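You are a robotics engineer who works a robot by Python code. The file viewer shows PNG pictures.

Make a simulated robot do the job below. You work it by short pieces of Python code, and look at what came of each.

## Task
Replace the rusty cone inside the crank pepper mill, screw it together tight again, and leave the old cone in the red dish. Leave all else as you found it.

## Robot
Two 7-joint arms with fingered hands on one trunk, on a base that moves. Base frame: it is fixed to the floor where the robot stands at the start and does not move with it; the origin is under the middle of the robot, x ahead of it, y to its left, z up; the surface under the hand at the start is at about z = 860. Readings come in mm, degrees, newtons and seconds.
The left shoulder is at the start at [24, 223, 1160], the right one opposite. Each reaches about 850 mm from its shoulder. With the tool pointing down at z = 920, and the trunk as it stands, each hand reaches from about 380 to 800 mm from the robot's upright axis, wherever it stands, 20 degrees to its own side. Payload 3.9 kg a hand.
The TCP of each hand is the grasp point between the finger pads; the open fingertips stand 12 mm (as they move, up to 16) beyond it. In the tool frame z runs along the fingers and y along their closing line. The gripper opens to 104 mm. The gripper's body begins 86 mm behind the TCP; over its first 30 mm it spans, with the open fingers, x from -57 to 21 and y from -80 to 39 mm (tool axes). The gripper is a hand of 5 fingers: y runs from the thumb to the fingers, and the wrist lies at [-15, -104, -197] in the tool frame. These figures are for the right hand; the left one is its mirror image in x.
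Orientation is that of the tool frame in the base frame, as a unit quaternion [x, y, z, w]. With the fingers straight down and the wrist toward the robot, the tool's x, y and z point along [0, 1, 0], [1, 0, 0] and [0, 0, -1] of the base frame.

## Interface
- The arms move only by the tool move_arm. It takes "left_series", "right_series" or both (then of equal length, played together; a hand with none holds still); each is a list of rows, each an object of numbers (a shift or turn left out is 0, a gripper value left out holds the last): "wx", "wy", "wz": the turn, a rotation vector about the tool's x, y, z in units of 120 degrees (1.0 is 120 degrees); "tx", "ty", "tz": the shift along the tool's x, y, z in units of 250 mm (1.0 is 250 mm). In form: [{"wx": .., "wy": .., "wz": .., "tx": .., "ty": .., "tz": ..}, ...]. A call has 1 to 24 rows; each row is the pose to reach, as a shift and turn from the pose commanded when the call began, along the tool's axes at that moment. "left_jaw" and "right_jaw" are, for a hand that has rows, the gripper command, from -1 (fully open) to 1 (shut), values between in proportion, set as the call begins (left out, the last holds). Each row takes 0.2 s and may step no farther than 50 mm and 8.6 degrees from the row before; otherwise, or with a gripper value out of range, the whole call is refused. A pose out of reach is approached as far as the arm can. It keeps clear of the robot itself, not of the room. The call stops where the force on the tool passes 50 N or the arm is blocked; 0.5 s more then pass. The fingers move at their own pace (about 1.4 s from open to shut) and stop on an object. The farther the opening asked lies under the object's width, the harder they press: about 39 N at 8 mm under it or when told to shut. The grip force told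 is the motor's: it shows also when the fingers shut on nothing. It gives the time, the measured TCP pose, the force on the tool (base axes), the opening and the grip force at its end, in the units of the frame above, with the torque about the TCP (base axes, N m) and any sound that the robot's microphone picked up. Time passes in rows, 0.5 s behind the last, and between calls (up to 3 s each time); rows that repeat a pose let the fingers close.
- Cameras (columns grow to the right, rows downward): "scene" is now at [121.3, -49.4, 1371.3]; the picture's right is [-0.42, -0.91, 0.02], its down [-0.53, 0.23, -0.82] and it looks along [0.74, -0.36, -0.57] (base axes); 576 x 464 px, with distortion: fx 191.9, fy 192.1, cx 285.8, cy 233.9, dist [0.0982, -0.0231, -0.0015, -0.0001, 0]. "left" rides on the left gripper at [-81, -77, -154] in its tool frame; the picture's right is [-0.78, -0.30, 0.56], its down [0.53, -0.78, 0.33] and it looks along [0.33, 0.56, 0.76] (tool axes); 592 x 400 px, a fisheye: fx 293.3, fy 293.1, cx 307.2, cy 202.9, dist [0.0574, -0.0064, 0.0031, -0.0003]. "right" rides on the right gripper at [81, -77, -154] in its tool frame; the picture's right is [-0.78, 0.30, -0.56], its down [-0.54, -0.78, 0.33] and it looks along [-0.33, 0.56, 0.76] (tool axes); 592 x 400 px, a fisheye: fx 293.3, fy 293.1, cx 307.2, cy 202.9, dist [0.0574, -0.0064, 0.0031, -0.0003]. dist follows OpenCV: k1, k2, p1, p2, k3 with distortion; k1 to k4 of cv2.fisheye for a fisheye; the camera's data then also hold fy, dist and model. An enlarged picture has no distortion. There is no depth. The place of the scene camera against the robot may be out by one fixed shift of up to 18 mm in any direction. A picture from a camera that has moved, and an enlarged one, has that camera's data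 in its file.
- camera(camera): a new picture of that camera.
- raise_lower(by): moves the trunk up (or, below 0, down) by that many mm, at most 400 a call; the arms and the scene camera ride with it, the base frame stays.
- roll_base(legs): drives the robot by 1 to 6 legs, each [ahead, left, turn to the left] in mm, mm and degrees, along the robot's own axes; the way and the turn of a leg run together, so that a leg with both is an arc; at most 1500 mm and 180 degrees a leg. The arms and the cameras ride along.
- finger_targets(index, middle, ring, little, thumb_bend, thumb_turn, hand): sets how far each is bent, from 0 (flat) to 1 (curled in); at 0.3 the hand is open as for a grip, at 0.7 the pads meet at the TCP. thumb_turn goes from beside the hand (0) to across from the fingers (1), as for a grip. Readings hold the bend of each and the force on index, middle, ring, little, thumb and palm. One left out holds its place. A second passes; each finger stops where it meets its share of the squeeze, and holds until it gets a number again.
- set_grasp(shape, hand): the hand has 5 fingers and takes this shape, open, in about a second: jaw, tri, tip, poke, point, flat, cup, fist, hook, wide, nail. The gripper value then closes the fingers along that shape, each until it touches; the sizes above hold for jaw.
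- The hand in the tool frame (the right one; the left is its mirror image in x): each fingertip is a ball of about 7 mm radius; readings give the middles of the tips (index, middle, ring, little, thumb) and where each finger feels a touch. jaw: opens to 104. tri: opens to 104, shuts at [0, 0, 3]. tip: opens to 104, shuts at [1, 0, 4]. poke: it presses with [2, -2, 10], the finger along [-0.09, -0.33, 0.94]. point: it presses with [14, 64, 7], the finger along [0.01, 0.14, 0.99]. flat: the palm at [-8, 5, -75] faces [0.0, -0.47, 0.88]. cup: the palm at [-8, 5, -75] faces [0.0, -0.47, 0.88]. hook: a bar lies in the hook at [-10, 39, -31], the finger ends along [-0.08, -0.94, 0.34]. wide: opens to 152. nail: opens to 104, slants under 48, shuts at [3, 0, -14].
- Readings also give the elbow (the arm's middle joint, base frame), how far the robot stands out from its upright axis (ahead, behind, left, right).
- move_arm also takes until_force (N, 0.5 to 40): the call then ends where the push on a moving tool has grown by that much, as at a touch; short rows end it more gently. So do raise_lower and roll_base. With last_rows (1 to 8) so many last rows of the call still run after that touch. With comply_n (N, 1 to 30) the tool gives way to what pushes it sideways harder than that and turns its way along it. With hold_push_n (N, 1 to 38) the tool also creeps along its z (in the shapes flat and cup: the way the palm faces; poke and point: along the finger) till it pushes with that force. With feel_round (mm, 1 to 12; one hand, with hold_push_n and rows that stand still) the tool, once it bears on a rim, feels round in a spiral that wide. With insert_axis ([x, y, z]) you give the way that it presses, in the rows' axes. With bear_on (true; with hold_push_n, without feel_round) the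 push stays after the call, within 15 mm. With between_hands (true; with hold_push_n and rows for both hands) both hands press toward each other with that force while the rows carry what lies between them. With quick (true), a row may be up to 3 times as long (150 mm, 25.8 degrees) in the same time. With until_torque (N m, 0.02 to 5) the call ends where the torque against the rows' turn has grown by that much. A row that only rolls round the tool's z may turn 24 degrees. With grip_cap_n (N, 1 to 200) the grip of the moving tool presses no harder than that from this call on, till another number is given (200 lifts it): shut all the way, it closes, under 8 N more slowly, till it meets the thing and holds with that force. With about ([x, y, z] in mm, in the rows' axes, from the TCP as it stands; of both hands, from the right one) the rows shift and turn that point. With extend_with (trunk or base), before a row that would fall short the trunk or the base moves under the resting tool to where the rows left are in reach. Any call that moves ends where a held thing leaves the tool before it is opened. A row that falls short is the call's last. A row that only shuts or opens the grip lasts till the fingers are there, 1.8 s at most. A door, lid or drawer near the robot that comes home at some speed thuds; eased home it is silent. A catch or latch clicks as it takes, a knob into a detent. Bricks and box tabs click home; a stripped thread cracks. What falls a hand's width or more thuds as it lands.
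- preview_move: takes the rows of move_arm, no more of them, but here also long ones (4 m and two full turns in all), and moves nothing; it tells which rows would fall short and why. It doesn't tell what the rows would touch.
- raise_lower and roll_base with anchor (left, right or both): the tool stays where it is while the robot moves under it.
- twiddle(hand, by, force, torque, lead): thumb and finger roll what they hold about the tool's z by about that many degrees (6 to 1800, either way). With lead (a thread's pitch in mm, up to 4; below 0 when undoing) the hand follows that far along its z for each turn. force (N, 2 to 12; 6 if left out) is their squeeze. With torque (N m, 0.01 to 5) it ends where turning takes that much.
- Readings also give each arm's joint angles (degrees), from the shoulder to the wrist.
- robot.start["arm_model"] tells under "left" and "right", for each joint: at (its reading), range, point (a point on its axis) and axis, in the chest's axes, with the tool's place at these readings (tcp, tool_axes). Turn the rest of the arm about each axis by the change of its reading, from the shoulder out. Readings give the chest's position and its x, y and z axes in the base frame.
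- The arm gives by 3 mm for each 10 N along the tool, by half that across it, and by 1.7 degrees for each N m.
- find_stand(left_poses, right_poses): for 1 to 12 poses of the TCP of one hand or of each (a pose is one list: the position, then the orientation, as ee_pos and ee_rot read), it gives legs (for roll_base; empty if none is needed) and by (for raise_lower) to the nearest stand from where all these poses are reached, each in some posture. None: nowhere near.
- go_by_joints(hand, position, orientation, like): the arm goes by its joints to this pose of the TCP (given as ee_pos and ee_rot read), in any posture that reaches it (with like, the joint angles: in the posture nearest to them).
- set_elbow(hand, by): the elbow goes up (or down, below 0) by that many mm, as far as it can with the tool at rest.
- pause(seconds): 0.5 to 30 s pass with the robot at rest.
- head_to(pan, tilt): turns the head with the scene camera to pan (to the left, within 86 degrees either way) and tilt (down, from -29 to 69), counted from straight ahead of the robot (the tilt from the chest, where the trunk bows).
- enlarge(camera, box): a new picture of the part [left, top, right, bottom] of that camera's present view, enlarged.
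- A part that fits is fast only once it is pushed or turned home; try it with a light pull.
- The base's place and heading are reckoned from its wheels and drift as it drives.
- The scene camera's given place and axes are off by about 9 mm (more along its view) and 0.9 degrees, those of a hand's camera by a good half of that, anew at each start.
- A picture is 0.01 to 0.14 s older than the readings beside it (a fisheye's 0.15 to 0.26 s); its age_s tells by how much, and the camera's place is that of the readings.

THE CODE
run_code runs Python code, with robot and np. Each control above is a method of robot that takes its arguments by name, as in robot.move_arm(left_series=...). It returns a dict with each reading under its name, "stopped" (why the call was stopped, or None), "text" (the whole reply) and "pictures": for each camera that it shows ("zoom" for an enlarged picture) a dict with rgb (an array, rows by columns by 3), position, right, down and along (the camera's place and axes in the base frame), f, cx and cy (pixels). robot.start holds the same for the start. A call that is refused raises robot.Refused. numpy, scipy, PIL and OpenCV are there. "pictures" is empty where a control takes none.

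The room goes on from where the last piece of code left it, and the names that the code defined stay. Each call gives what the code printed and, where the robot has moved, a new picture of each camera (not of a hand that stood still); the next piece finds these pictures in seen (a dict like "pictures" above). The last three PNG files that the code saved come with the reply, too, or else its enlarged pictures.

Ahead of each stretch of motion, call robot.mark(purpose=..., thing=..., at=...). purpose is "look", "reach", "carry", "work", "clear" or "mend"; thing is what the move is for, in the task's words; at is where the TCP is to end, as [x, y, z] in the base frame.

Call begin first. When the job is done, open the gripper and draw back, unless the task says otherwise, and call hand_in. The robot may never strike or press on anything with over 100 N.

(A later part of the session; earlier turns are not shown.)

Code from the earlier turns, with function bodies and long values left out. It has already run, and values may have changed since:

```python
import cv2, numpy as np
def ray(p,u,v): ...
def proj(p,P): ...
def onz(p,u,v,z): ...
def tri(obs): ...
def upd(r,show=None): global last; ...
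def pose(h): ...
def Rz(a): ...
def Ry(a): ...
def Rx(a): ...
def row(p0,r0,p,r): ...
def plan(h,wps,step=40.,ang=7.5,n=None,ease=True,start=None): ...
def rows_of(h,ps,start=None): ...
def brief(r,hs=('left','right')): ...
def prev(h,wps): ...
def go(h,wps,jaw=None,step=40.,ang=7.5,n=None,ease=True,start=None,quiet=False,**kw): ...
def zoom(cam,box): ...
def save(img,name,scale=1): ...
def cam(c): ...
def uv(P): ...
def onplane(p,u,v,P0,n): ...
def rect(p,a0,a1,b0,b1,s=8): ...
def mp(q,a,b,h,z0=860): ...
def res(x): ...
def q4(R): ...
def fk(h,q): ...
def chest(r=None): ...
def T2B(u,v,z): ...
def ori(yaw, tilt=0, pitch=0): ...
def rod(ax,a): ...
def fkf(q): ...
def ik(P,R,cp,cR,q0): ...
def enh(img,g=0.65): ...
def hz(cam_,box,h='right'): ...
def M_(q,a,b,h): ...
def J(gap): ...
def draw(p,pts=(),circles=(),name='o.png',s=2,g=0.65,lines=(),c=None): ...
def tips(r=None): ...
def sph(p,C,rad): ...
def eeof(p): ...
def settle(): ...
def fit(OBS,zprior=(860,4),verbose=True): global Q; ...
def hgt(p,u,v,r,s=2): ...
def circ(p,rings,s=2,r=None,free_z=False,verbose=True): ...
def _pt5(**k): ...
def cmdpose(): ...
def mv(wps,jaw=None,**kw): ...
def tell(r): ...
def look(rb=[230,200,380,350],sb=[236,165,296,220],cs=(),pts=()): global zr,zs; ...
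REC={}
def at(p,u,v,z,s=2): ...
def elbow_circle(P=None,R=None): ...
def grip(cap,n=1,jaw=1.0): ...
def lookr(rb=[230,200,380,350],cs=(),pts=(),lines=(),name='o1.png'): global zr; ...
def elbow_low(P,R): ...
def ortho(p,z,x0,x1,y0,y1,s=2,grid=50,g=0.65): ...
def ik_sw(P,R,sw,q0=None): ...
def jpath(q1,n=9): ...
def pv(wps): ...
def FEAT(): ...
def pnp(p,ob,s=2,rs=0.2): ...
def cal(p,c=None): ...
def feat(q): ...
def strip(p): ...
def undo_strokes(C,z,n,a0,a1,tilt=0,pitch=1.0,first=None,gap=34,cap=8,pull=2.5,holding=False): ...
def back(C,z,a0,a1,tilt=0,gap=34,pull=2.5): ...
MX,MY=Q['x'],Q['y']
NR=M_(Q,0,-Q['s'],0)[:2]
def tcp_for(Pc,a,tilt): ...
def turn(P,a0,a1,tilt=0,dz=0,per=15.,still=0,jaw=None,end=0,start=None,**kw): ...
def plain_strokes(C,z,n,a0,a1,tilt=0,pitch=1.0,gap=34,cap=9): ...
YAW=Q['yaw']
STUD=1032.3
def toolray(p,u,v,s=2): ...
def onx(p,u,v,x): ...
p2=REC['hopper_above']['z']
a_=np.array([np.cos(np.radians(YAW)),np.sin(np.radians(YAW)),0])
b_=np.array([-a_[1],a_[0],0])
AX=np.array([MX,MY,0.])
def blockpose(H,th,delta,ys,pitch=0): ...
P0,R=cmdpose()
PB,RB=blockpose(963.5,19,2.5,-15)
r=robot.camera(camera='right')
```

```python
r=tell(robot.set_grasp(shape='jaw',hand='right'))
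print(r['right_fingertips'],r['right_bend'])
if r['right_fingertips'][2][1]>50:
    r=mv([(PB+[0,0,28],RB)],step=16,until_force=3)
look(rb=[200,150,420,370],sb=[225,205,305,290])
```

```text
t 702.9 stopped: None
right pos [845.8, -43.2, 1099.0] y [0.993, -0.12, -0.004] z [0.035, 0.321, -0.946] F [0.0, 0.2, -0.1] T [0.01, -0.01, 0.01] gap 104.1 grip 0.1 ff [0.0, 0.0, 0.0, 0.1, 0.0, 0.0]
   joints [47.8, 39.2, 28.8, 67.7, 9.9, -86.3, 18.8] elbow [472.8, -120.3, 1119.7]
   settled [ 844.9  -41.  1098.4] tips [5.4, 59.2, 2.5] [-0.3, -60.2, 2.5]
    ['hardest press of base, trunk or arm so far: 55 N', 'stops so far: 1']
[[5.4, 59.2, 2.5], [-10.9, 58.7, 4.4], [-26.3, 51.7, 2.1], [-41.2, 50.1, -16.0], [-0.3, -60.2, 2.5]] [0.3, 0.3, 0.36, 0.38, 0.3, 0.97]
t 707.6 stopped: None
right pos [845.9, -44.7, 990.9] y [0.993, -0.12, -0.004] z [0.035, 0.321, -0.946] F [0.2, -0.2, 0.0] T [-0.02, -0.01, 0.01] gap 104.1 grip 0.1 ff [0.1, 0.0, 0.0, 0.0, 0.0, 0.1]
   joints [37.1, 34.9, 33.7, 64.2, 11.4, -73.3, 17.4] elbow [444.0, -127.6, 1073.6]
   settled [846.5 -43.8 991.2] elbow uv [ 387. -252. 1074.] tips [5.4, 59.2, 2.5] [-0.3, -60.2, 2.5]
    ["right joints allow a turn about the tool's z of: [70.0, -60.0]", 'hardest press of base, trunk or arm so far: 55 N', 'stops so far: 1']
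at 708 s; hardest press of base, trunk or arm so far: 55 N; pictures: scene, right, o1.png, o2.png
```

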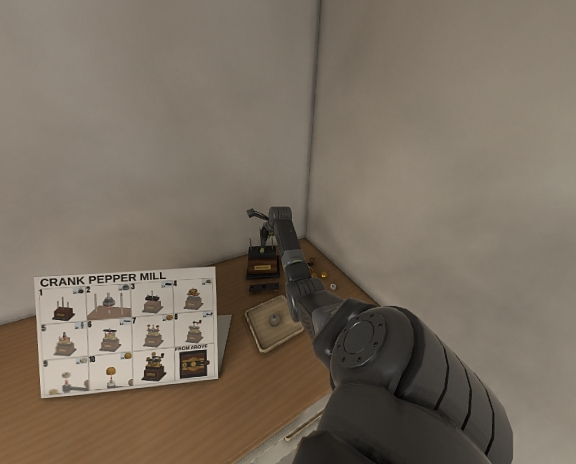

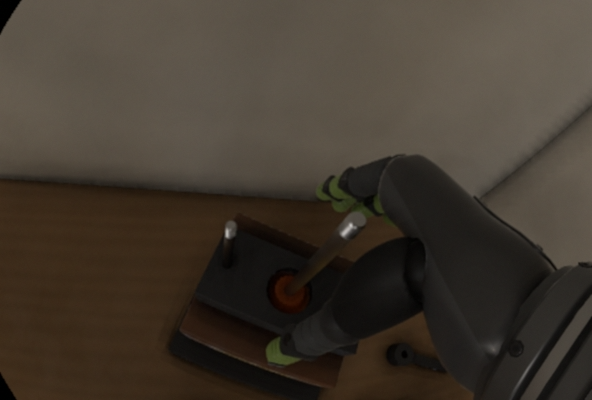

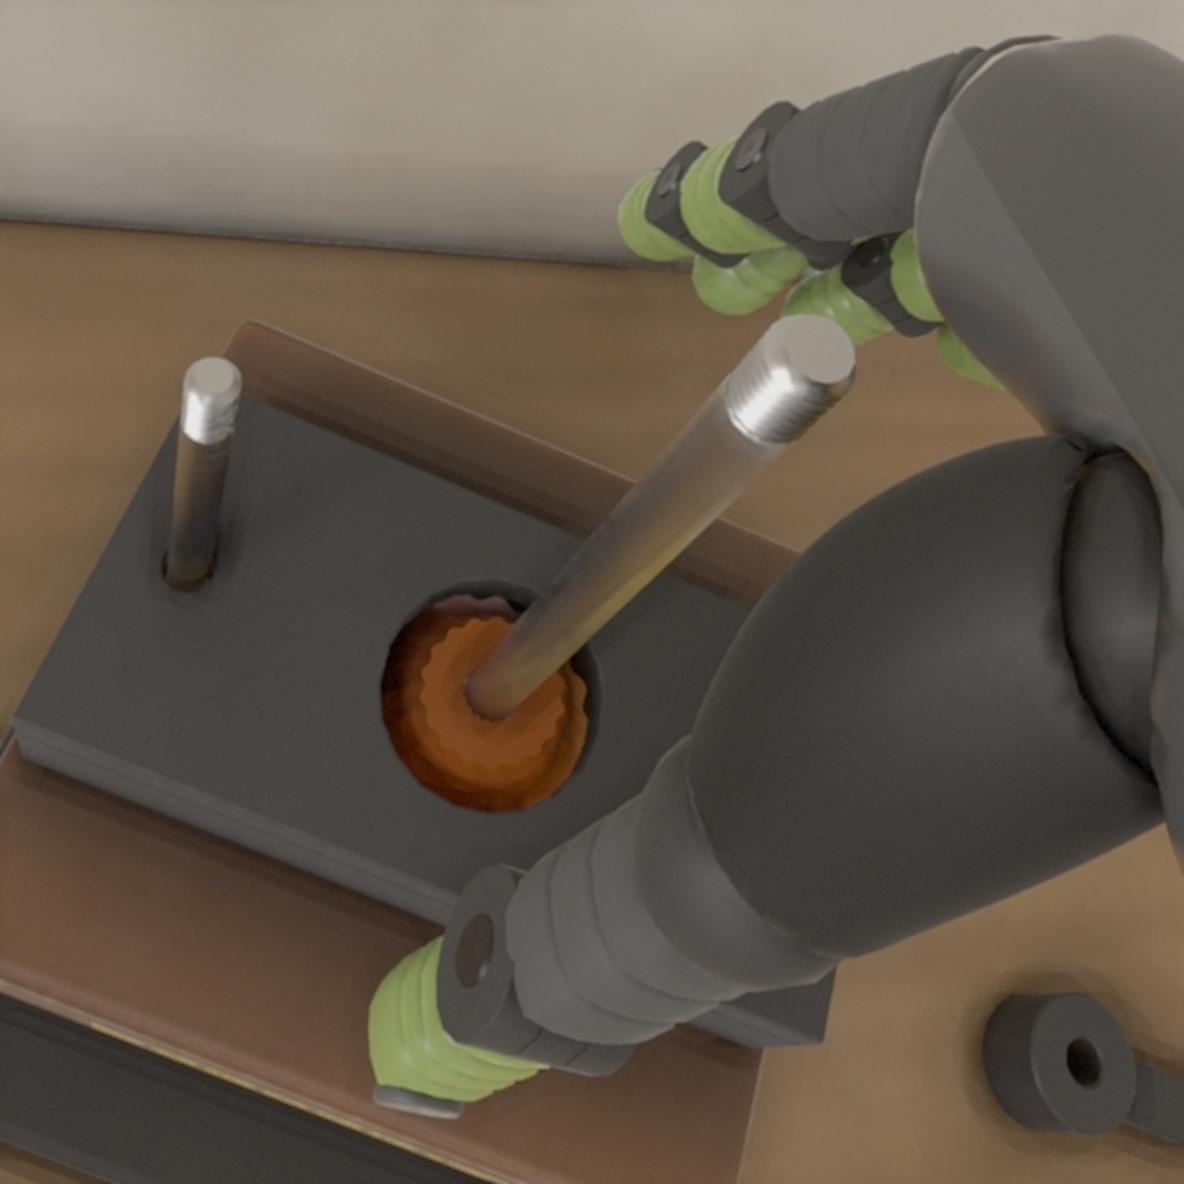

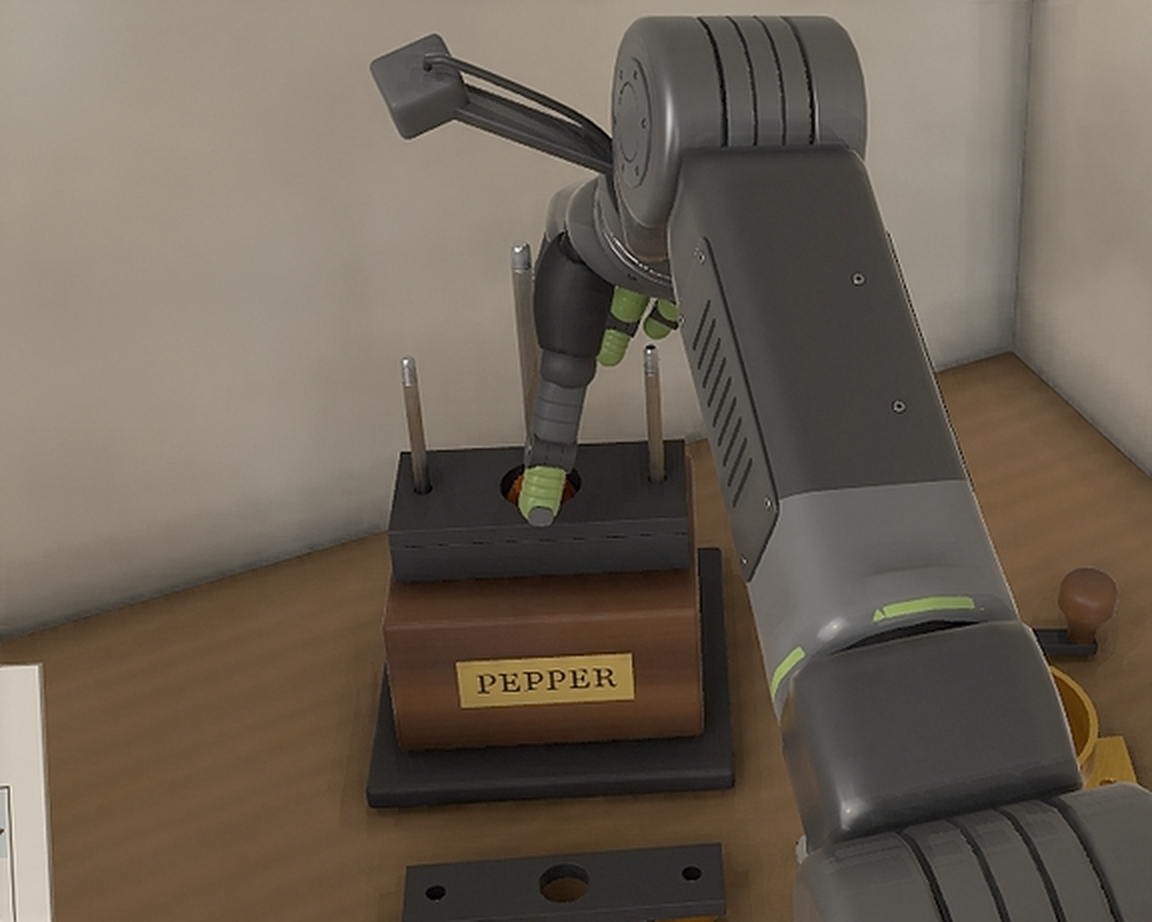

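```python
print(pnp(zr,{'rod':(813,347),'sL':(213,378),'g1FL':(15,715),'g1FR':(840,975)} if False else {'rod':(813,347),'sL':(213,378)})[0])
r=mv([(PB,RB)],step=4,ease=False,until_force=2,grip_cap_n=22)
print(r['right_finger forces'],r.get('right_touch'))
look(rb=[200,150,420,370],sb=[225,205,305,290])
print(tips())
```

```text
visual TCP [845.9 -43.6 993.3] shift [-0.5  0.2  2.1] rot [0.05, 0.01, 0.03] res [ 0.3 -0.  -0.4  0. ]
[845.9 -43.6 993.3]
t 709.7 stopped: None
right pos [846.3, -42.4, 963.2] y [0.993, -0.12, -0.004] z [0.035, 0.321, -0.946] F [-0.3, 0.1, -0.9] T [0.03, 0.03, 0.0] gap 104.1 grip 0.0 ff [0.1, 0.0, 0.1, 0.0, 0.0, 0.0]
   joints [35.5, 33.9, 34.3, 61.8, 11.7, -69.3, 16.9] elbow [440.5, -125.5, 1066.5]
   settled [846.4 -43.5 964.3] elbow uv [ 385. -249. 1066.] tips [5.4, 59.2, 2.5] [-0.3, -60.2, 2.5]
    ["right joints allow a turn about the tool's z of: [70.0, -60.0]", 'hardest press of base, trunk or arm so far: 55 N', 'stops so far: 1']
[0.1, 0.0, 0.1, 0.0, 0.0, 0.0] None
[[905.9 -44.6 963.6]
 [903.6 -59.3 956.5]
 [902.2 -76.1 955.9]
 [897.1 -96.7 968.2]
 [786.7 -35.8 961.9]]
at 710 s; hardest press of base, trunk or arm so far: 55 N; pictures: scene, right, o1.png, o2.png
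```

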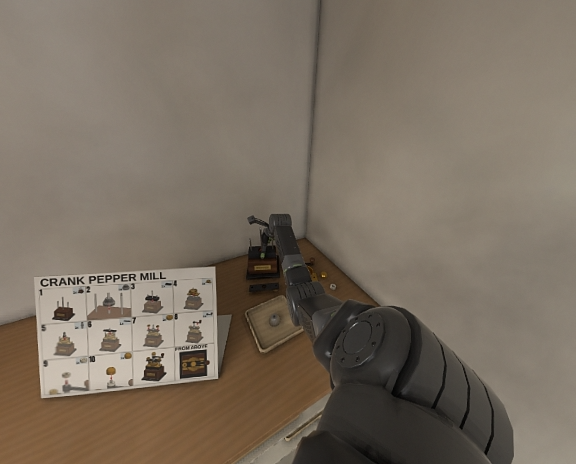

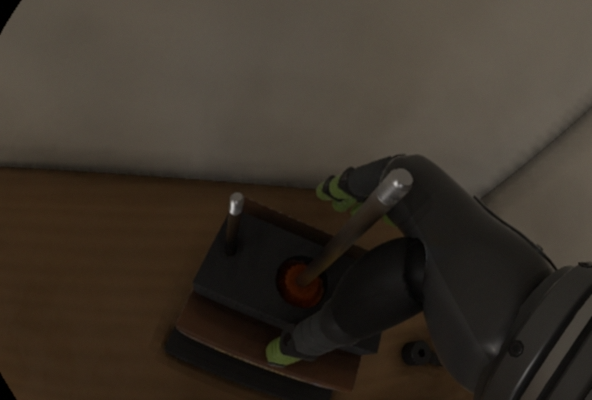

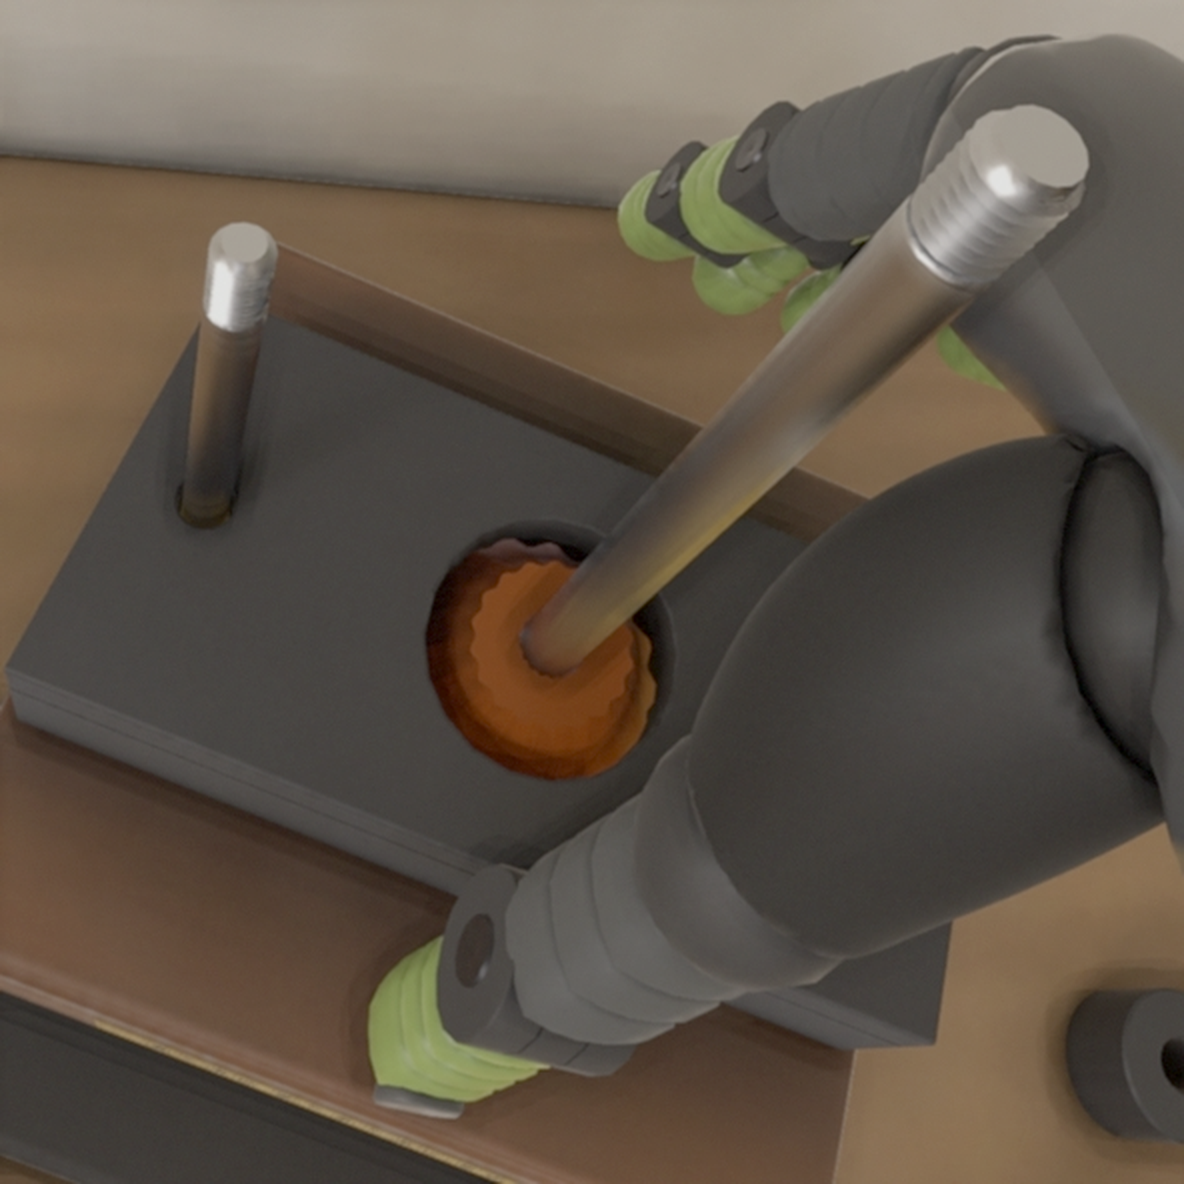

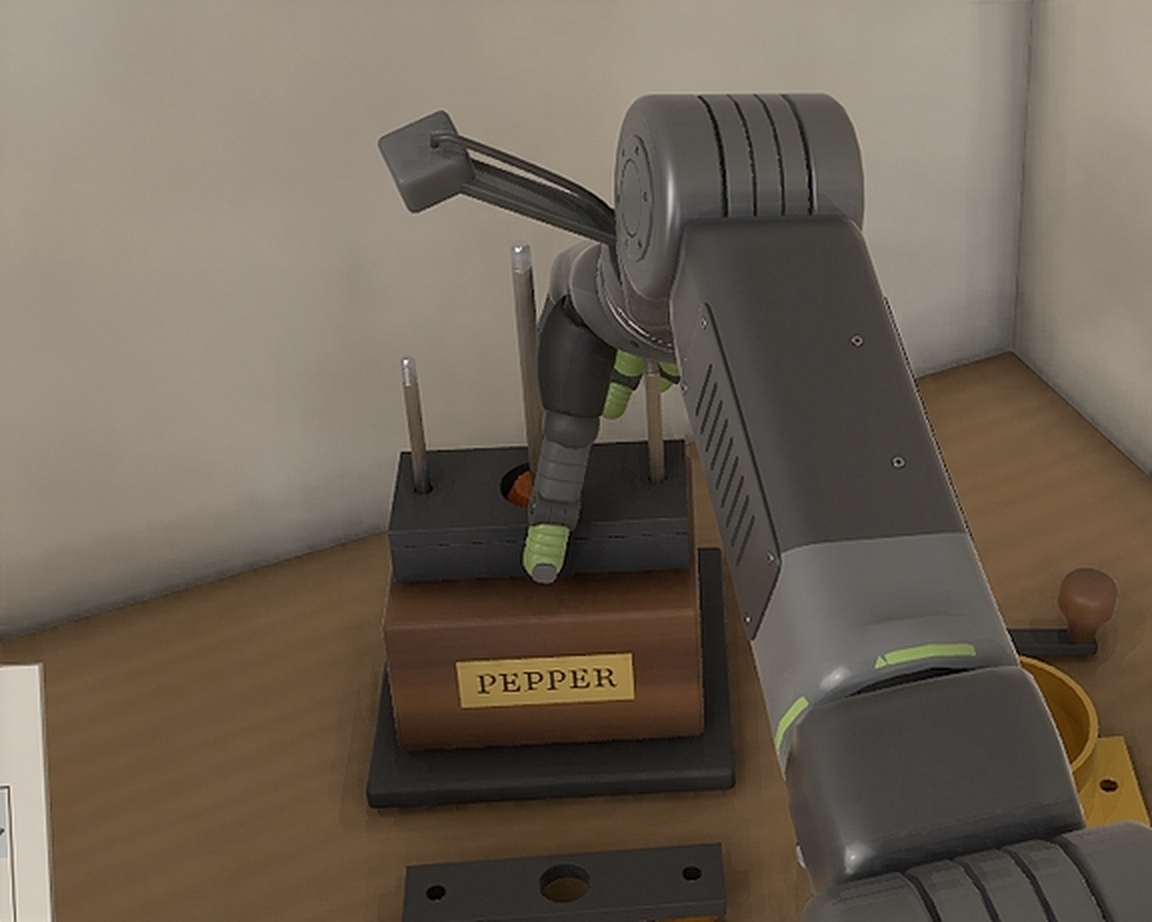

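```python
REC['block_pre']=dict(cmd=cmdpose(),z=zr,zs=zs)
r=tell(robot.finger_targets(hand='right',index=0.645,middle=0.645,thumb_bend=0.425))
print(r['right_fingertips'],r['right_bend'],r['right_finger forces'],r.get('right_touch'))
look(rb=[200,150,420,370],sb=[225,205,305,290])
```

```text
t 710.9 stopped: None
right pos [846.2, -42.5, 963.4] y [0.993, -0.12, -0.004] z [0.035, 0.321, -0.946] F [-1.5, -0.5, 0.4] T [0.0, -0.03, 0.01] gap 58.1 grip 1.3 ff [0.1, 0.1, 0.0, 0.0, 1.6, 0.0]
   joints [35.5, 33.9, 34.3, 61.8, 11.7, -69.3, 16.9] elbow [440.5, -125.5, 1066.5]
   settled [846.2 -43.6 964.5] tips [6.2, 23.5, 6.7] [1.6, -48.7, 3.0]
    ['hardest press of base, trunk or arm so far: 55 N', 'stops so far: 1']
[[6.2, 23.5, 6.7], [-12.1, 22.8, 4.5], [-27.1, 59.3, -0.5], [-43.0, 56.7, -18.9], [1.6, -48.7, 3.0]] [0.54, 0.57, 0.31, 0.3, 0.38, 0.97] [0.1, 0.1, 0.0, 0.0, 1.6, 0.0] [None, None, None, None, [2.1, -43.3, 0.8]]
at 711 s; hardest press of base, trunk or arm so far: 55 N; pictures: scene, right, o1.png, o2.png
```

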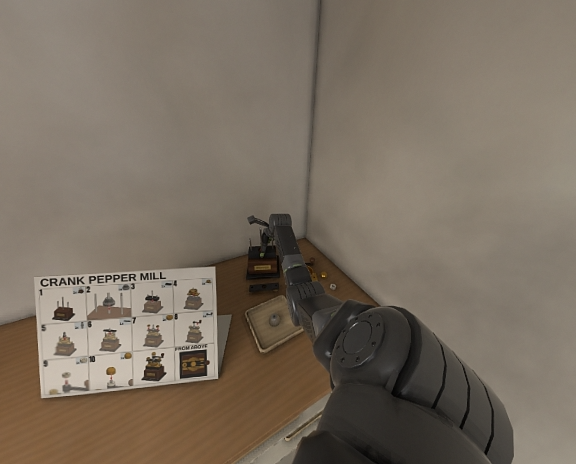

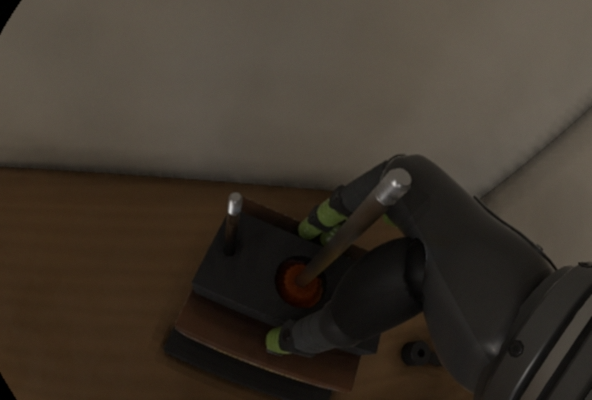

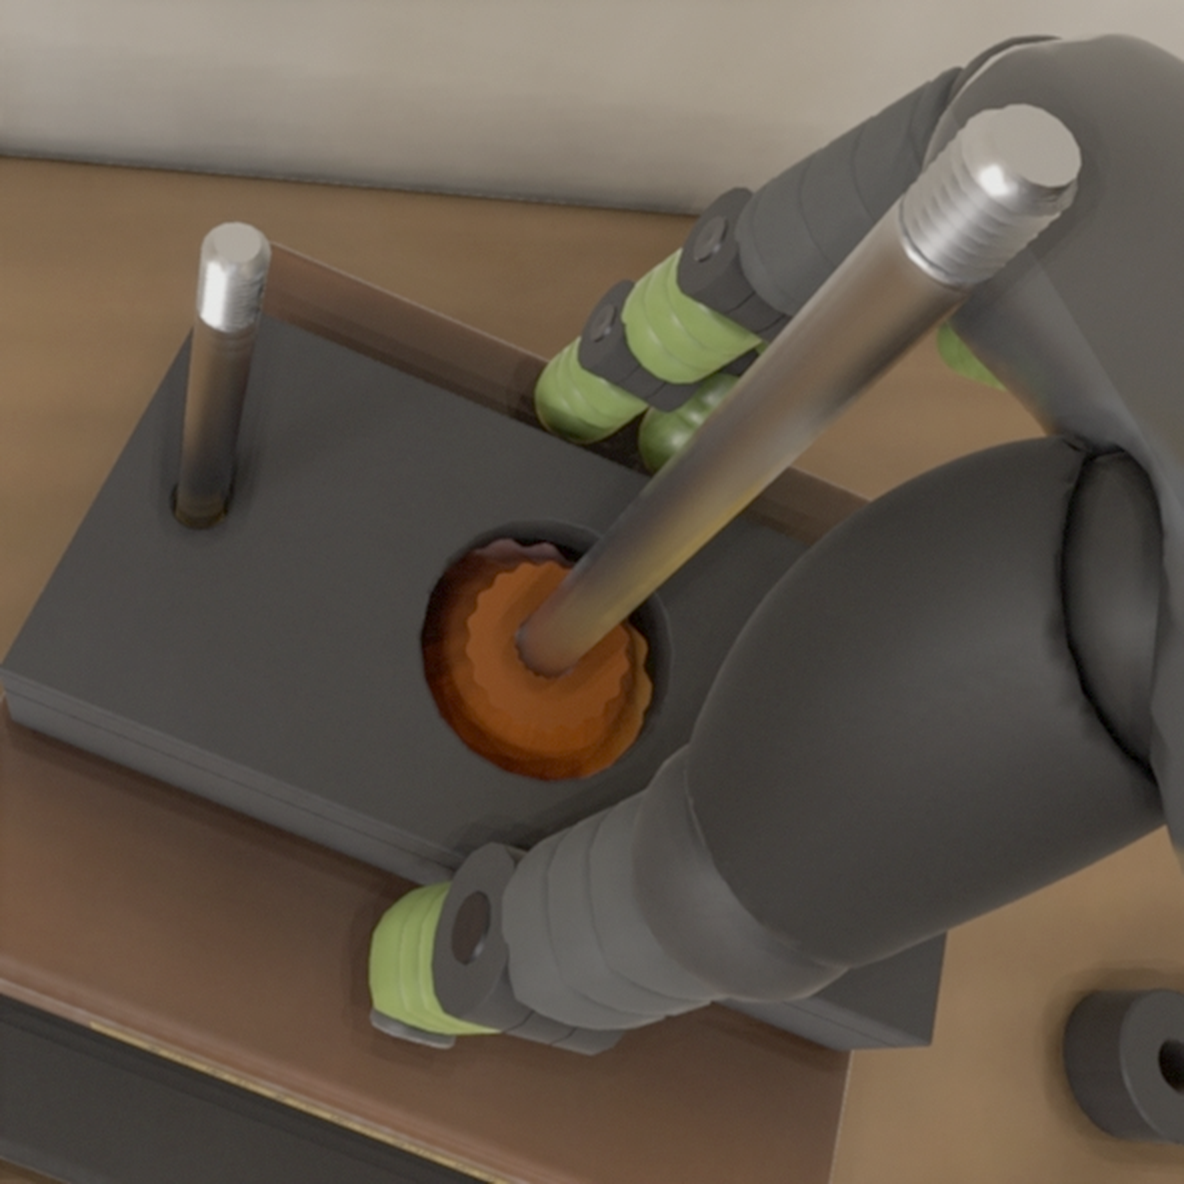

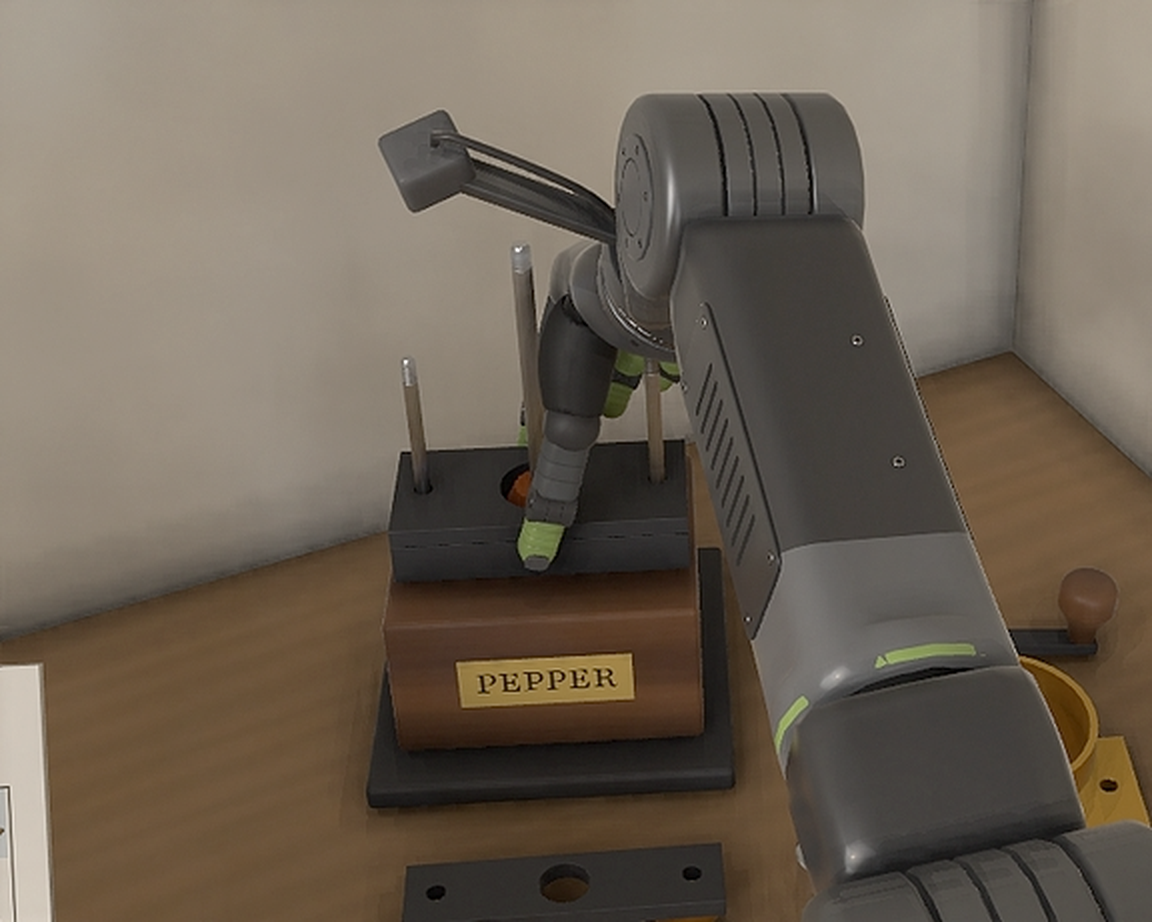

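```python
r=tell(robot.pause(seconds=0.5))
print(r['right_fingertips'],r['right_bend'],r['right_finger forces'],r.get('right_touch'))
lookr([200,150,420,370])
```

```text
t 711.4 stopped: None
right pos [846.0, -43.7, 961.9] y [0.993, -0.119, -0.001] z [0.037, 0.321, -0.946] F [-1.6, 0.7, -0.2] T [-0.04, -0.07, 0.03] gap 52.2 grip 8.9 ff [2.0, 5.5, 0.0, 0.1, 10.1, 0.0]
   joints [35.3, 33.8, 34.3, 61.9, 11.8, -69.2, 16.8] elbow [440.5, -125.5, 1066.5]
   settled [845.3 -42.8 962. ] tips [5.9, 20.5, 5.7] [3.6, -47.1, 3.8]
    ['hardest press of base, trunk or arm so far: 55 N', 'stops so far: 1']
[[5.9, 20.5, 5.7], [-11.4, 19.2, 5.4], [-27.1, 59.3, -0.5], [-43.0, 56.7, -18.9], [3.6, -47.1, 3.8]] [0.58, 0.6, 0.31, 0.3, 0.43, 0.98] [2.0, 5.5, 0.0, 0.1, 10.1, 0.0] [[6.6, 14.6, 5.6], [-11.1, 13.9, 4.7], None, None, [2.6, -40.9, 3.1]]
at 711 s; hardest press of base, trunk or arm so far: 55 N; pictures: scene, right, o1.png
```

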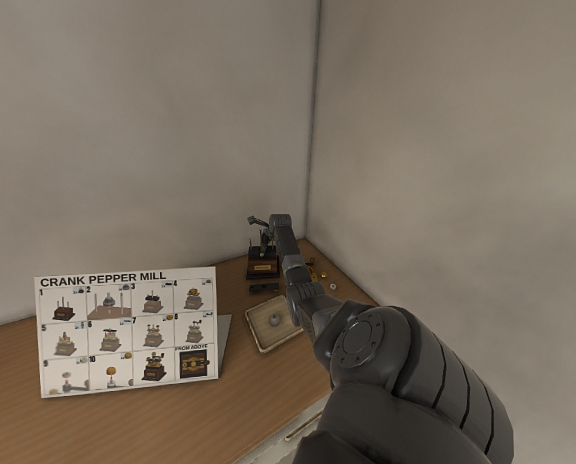

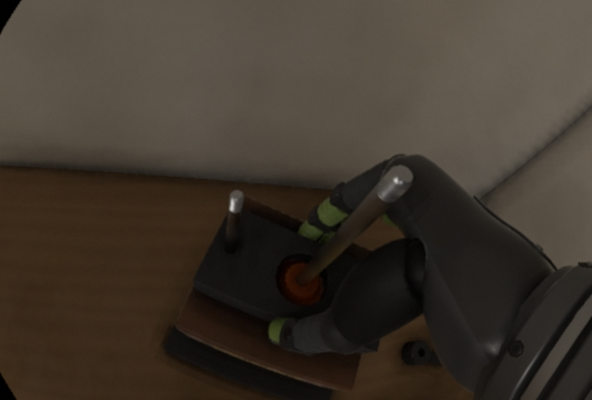

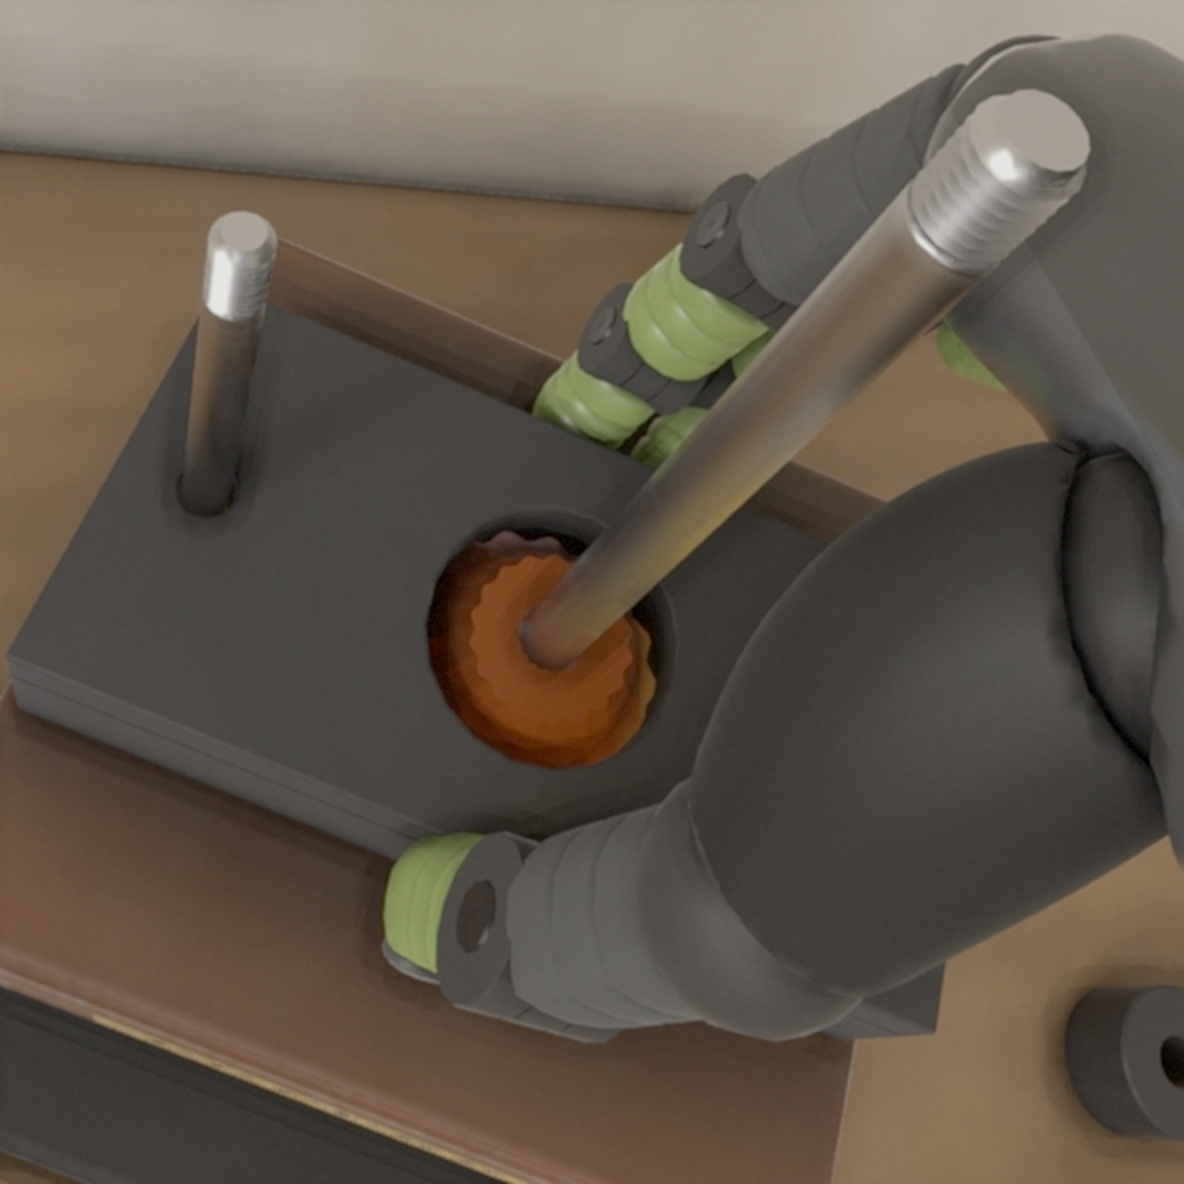

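```python
r=tell(robot.finger_targets(hand='right',index=0.69,thumb_bend=0.455))
print(r['right_fingertips'],r['right_bend'],r['right_finger forces'],r.get('right_touch'))
lookr([200,150,420,370],name='o3.png');REC['block_on']=dict(cmd=cmdpose(),z=zr,tips=r['right_fingertips'])
```

```text
t 712.4 stopped: None
right pos [843.1, -42.8, 964.2] y [0.993, -0.12, -0.001] z [0.038, 0.321, -0.946] F [-7.6, 0.3, 0.5] T [-0.02, -0.13, -0.12] gap 50.9 grip 16.9 ff [5.3, 7.8, 0.1, 0.0, 20.9, 0.0]
   joints [35.3, 33.8, 34.3, 62.0, 11.7, -69.2, 17.0] elbow [440.2, -124.9, 1067.0]
   settled [843.3 -43.  963.5] tips [7.4, 21.3, 6.2] [0.2, -44.3, 2.6]
    ['hardest press of base, trunk or arm so far: 55 N', 'stops so far: 1']
[[7.4, 21.3, 6.2], [-11.3, 21.0, 6.9], [-27.1, 59.3, -0.5], [-43.0, 56.7, -18.9], [0.2, -44.3, 2.6]] [0.57, 0.58, 0.31, 0.3, 0.46, 0.99] [5.3, 7.8, 0.1, 0.0, 20.9, 0.0] [[7.2, 16.2, 5.8], [-11.3, 15.7, 6.6], None, None, [0.6, -40.1, 3.2]]
at 712 s; hardest press of base, trunk or arm so far: 55 N; pictures: scene, o3.png
```

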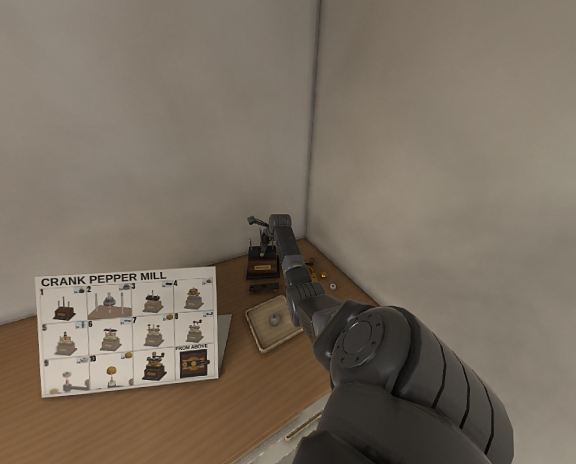

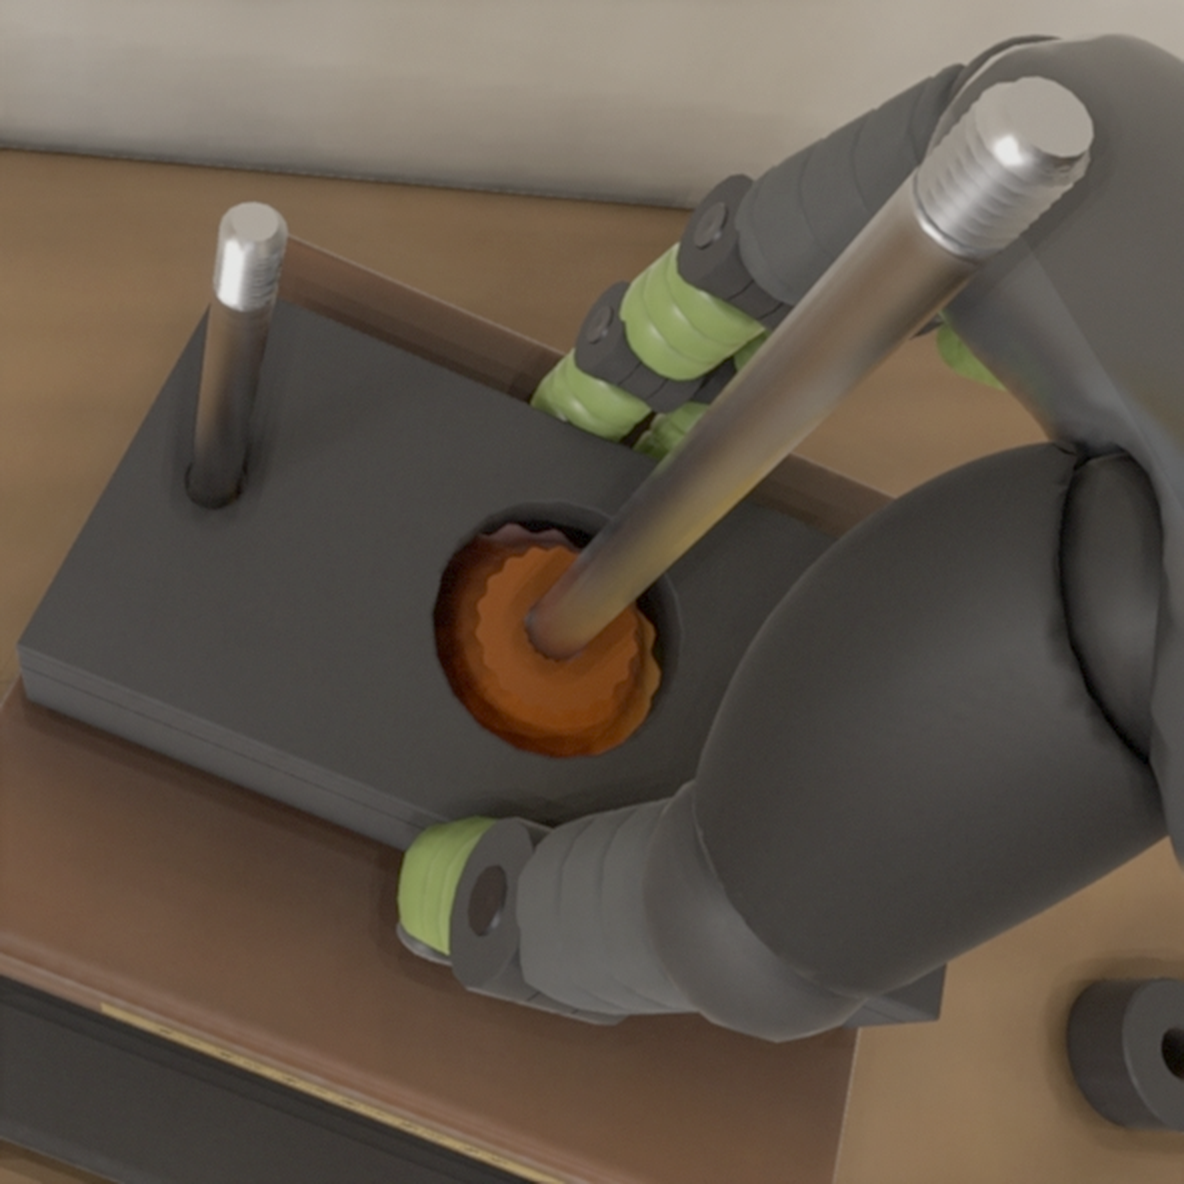

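```python
P0,R=cmdpose();print(P0)
P1=P0-2.5*a_
robot.mark(purpose='carry',thing='ring block of the pepper mill',at=[float(P1[0]),float(P1[1]),1118.])
r=mv([(P1+[0,0,1],R),(P1+[0,0,12],R)],step=3,ease=False,until_force=12,grip_cap_n=22)
print(r['right_fingertips'],r['right_bend'],r['right_finger forces'],r.get('right_touch'))
look(rb=[200,150,420,370],sb=[225,205,305,290])
```

```text
[845.6 -43.3 963.6]
t 713.8 stopped: None
right pos [841.5, -43.8, 971.4] y [0.993, -0.12, -0.008] z [0.031, 0.32, -0.947] F [-4.2, 0.4, -6.2] T [0.0, -0.08, -0.11] gap 50.6 grip 15.7 ff [6.3, 8.0, 0.0, 0.1, 17.7, 0.0]
   joints [35.1, 33.7, 34.2, 64.2, 11.4, -71.4, 17.6] elbow [437.6, -129.0, 1064.2]
   settled [841.8 -42.4 971.3] elbow uv [ 381. -251. 1064.] tips [6.9, 23.1, 7.1] [1.3, -42.7, 3.5]
    ["right joints allow a turn about the tool's z of: [70.0, -60.0]", 'hardest press of base, trunk or arm so far: 55 N', 'stops so far: 1']
[[6.9, 23.1, 7.1], [-12.0, 22.8, 7.3], [-27.1, 59.3, -0.5], [-43.0, 56.7, -18.9], [1.3, -42.7, 3.5]] [0.55, 0.56, 0.31, 0.3, 0.49, 0.99] [6.3, 8.0, 0.0, 0.1, 17.7, 0.0] [[6.5, 17.8, 6.9], [-11.8, 18.3, 6.6], None, None, [0.9, -38.5, 2.6]]
at 714 s; hardest press of base, trunk or arm so far: 55 N; pictures: scene, right, o1.png, o2.png
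```

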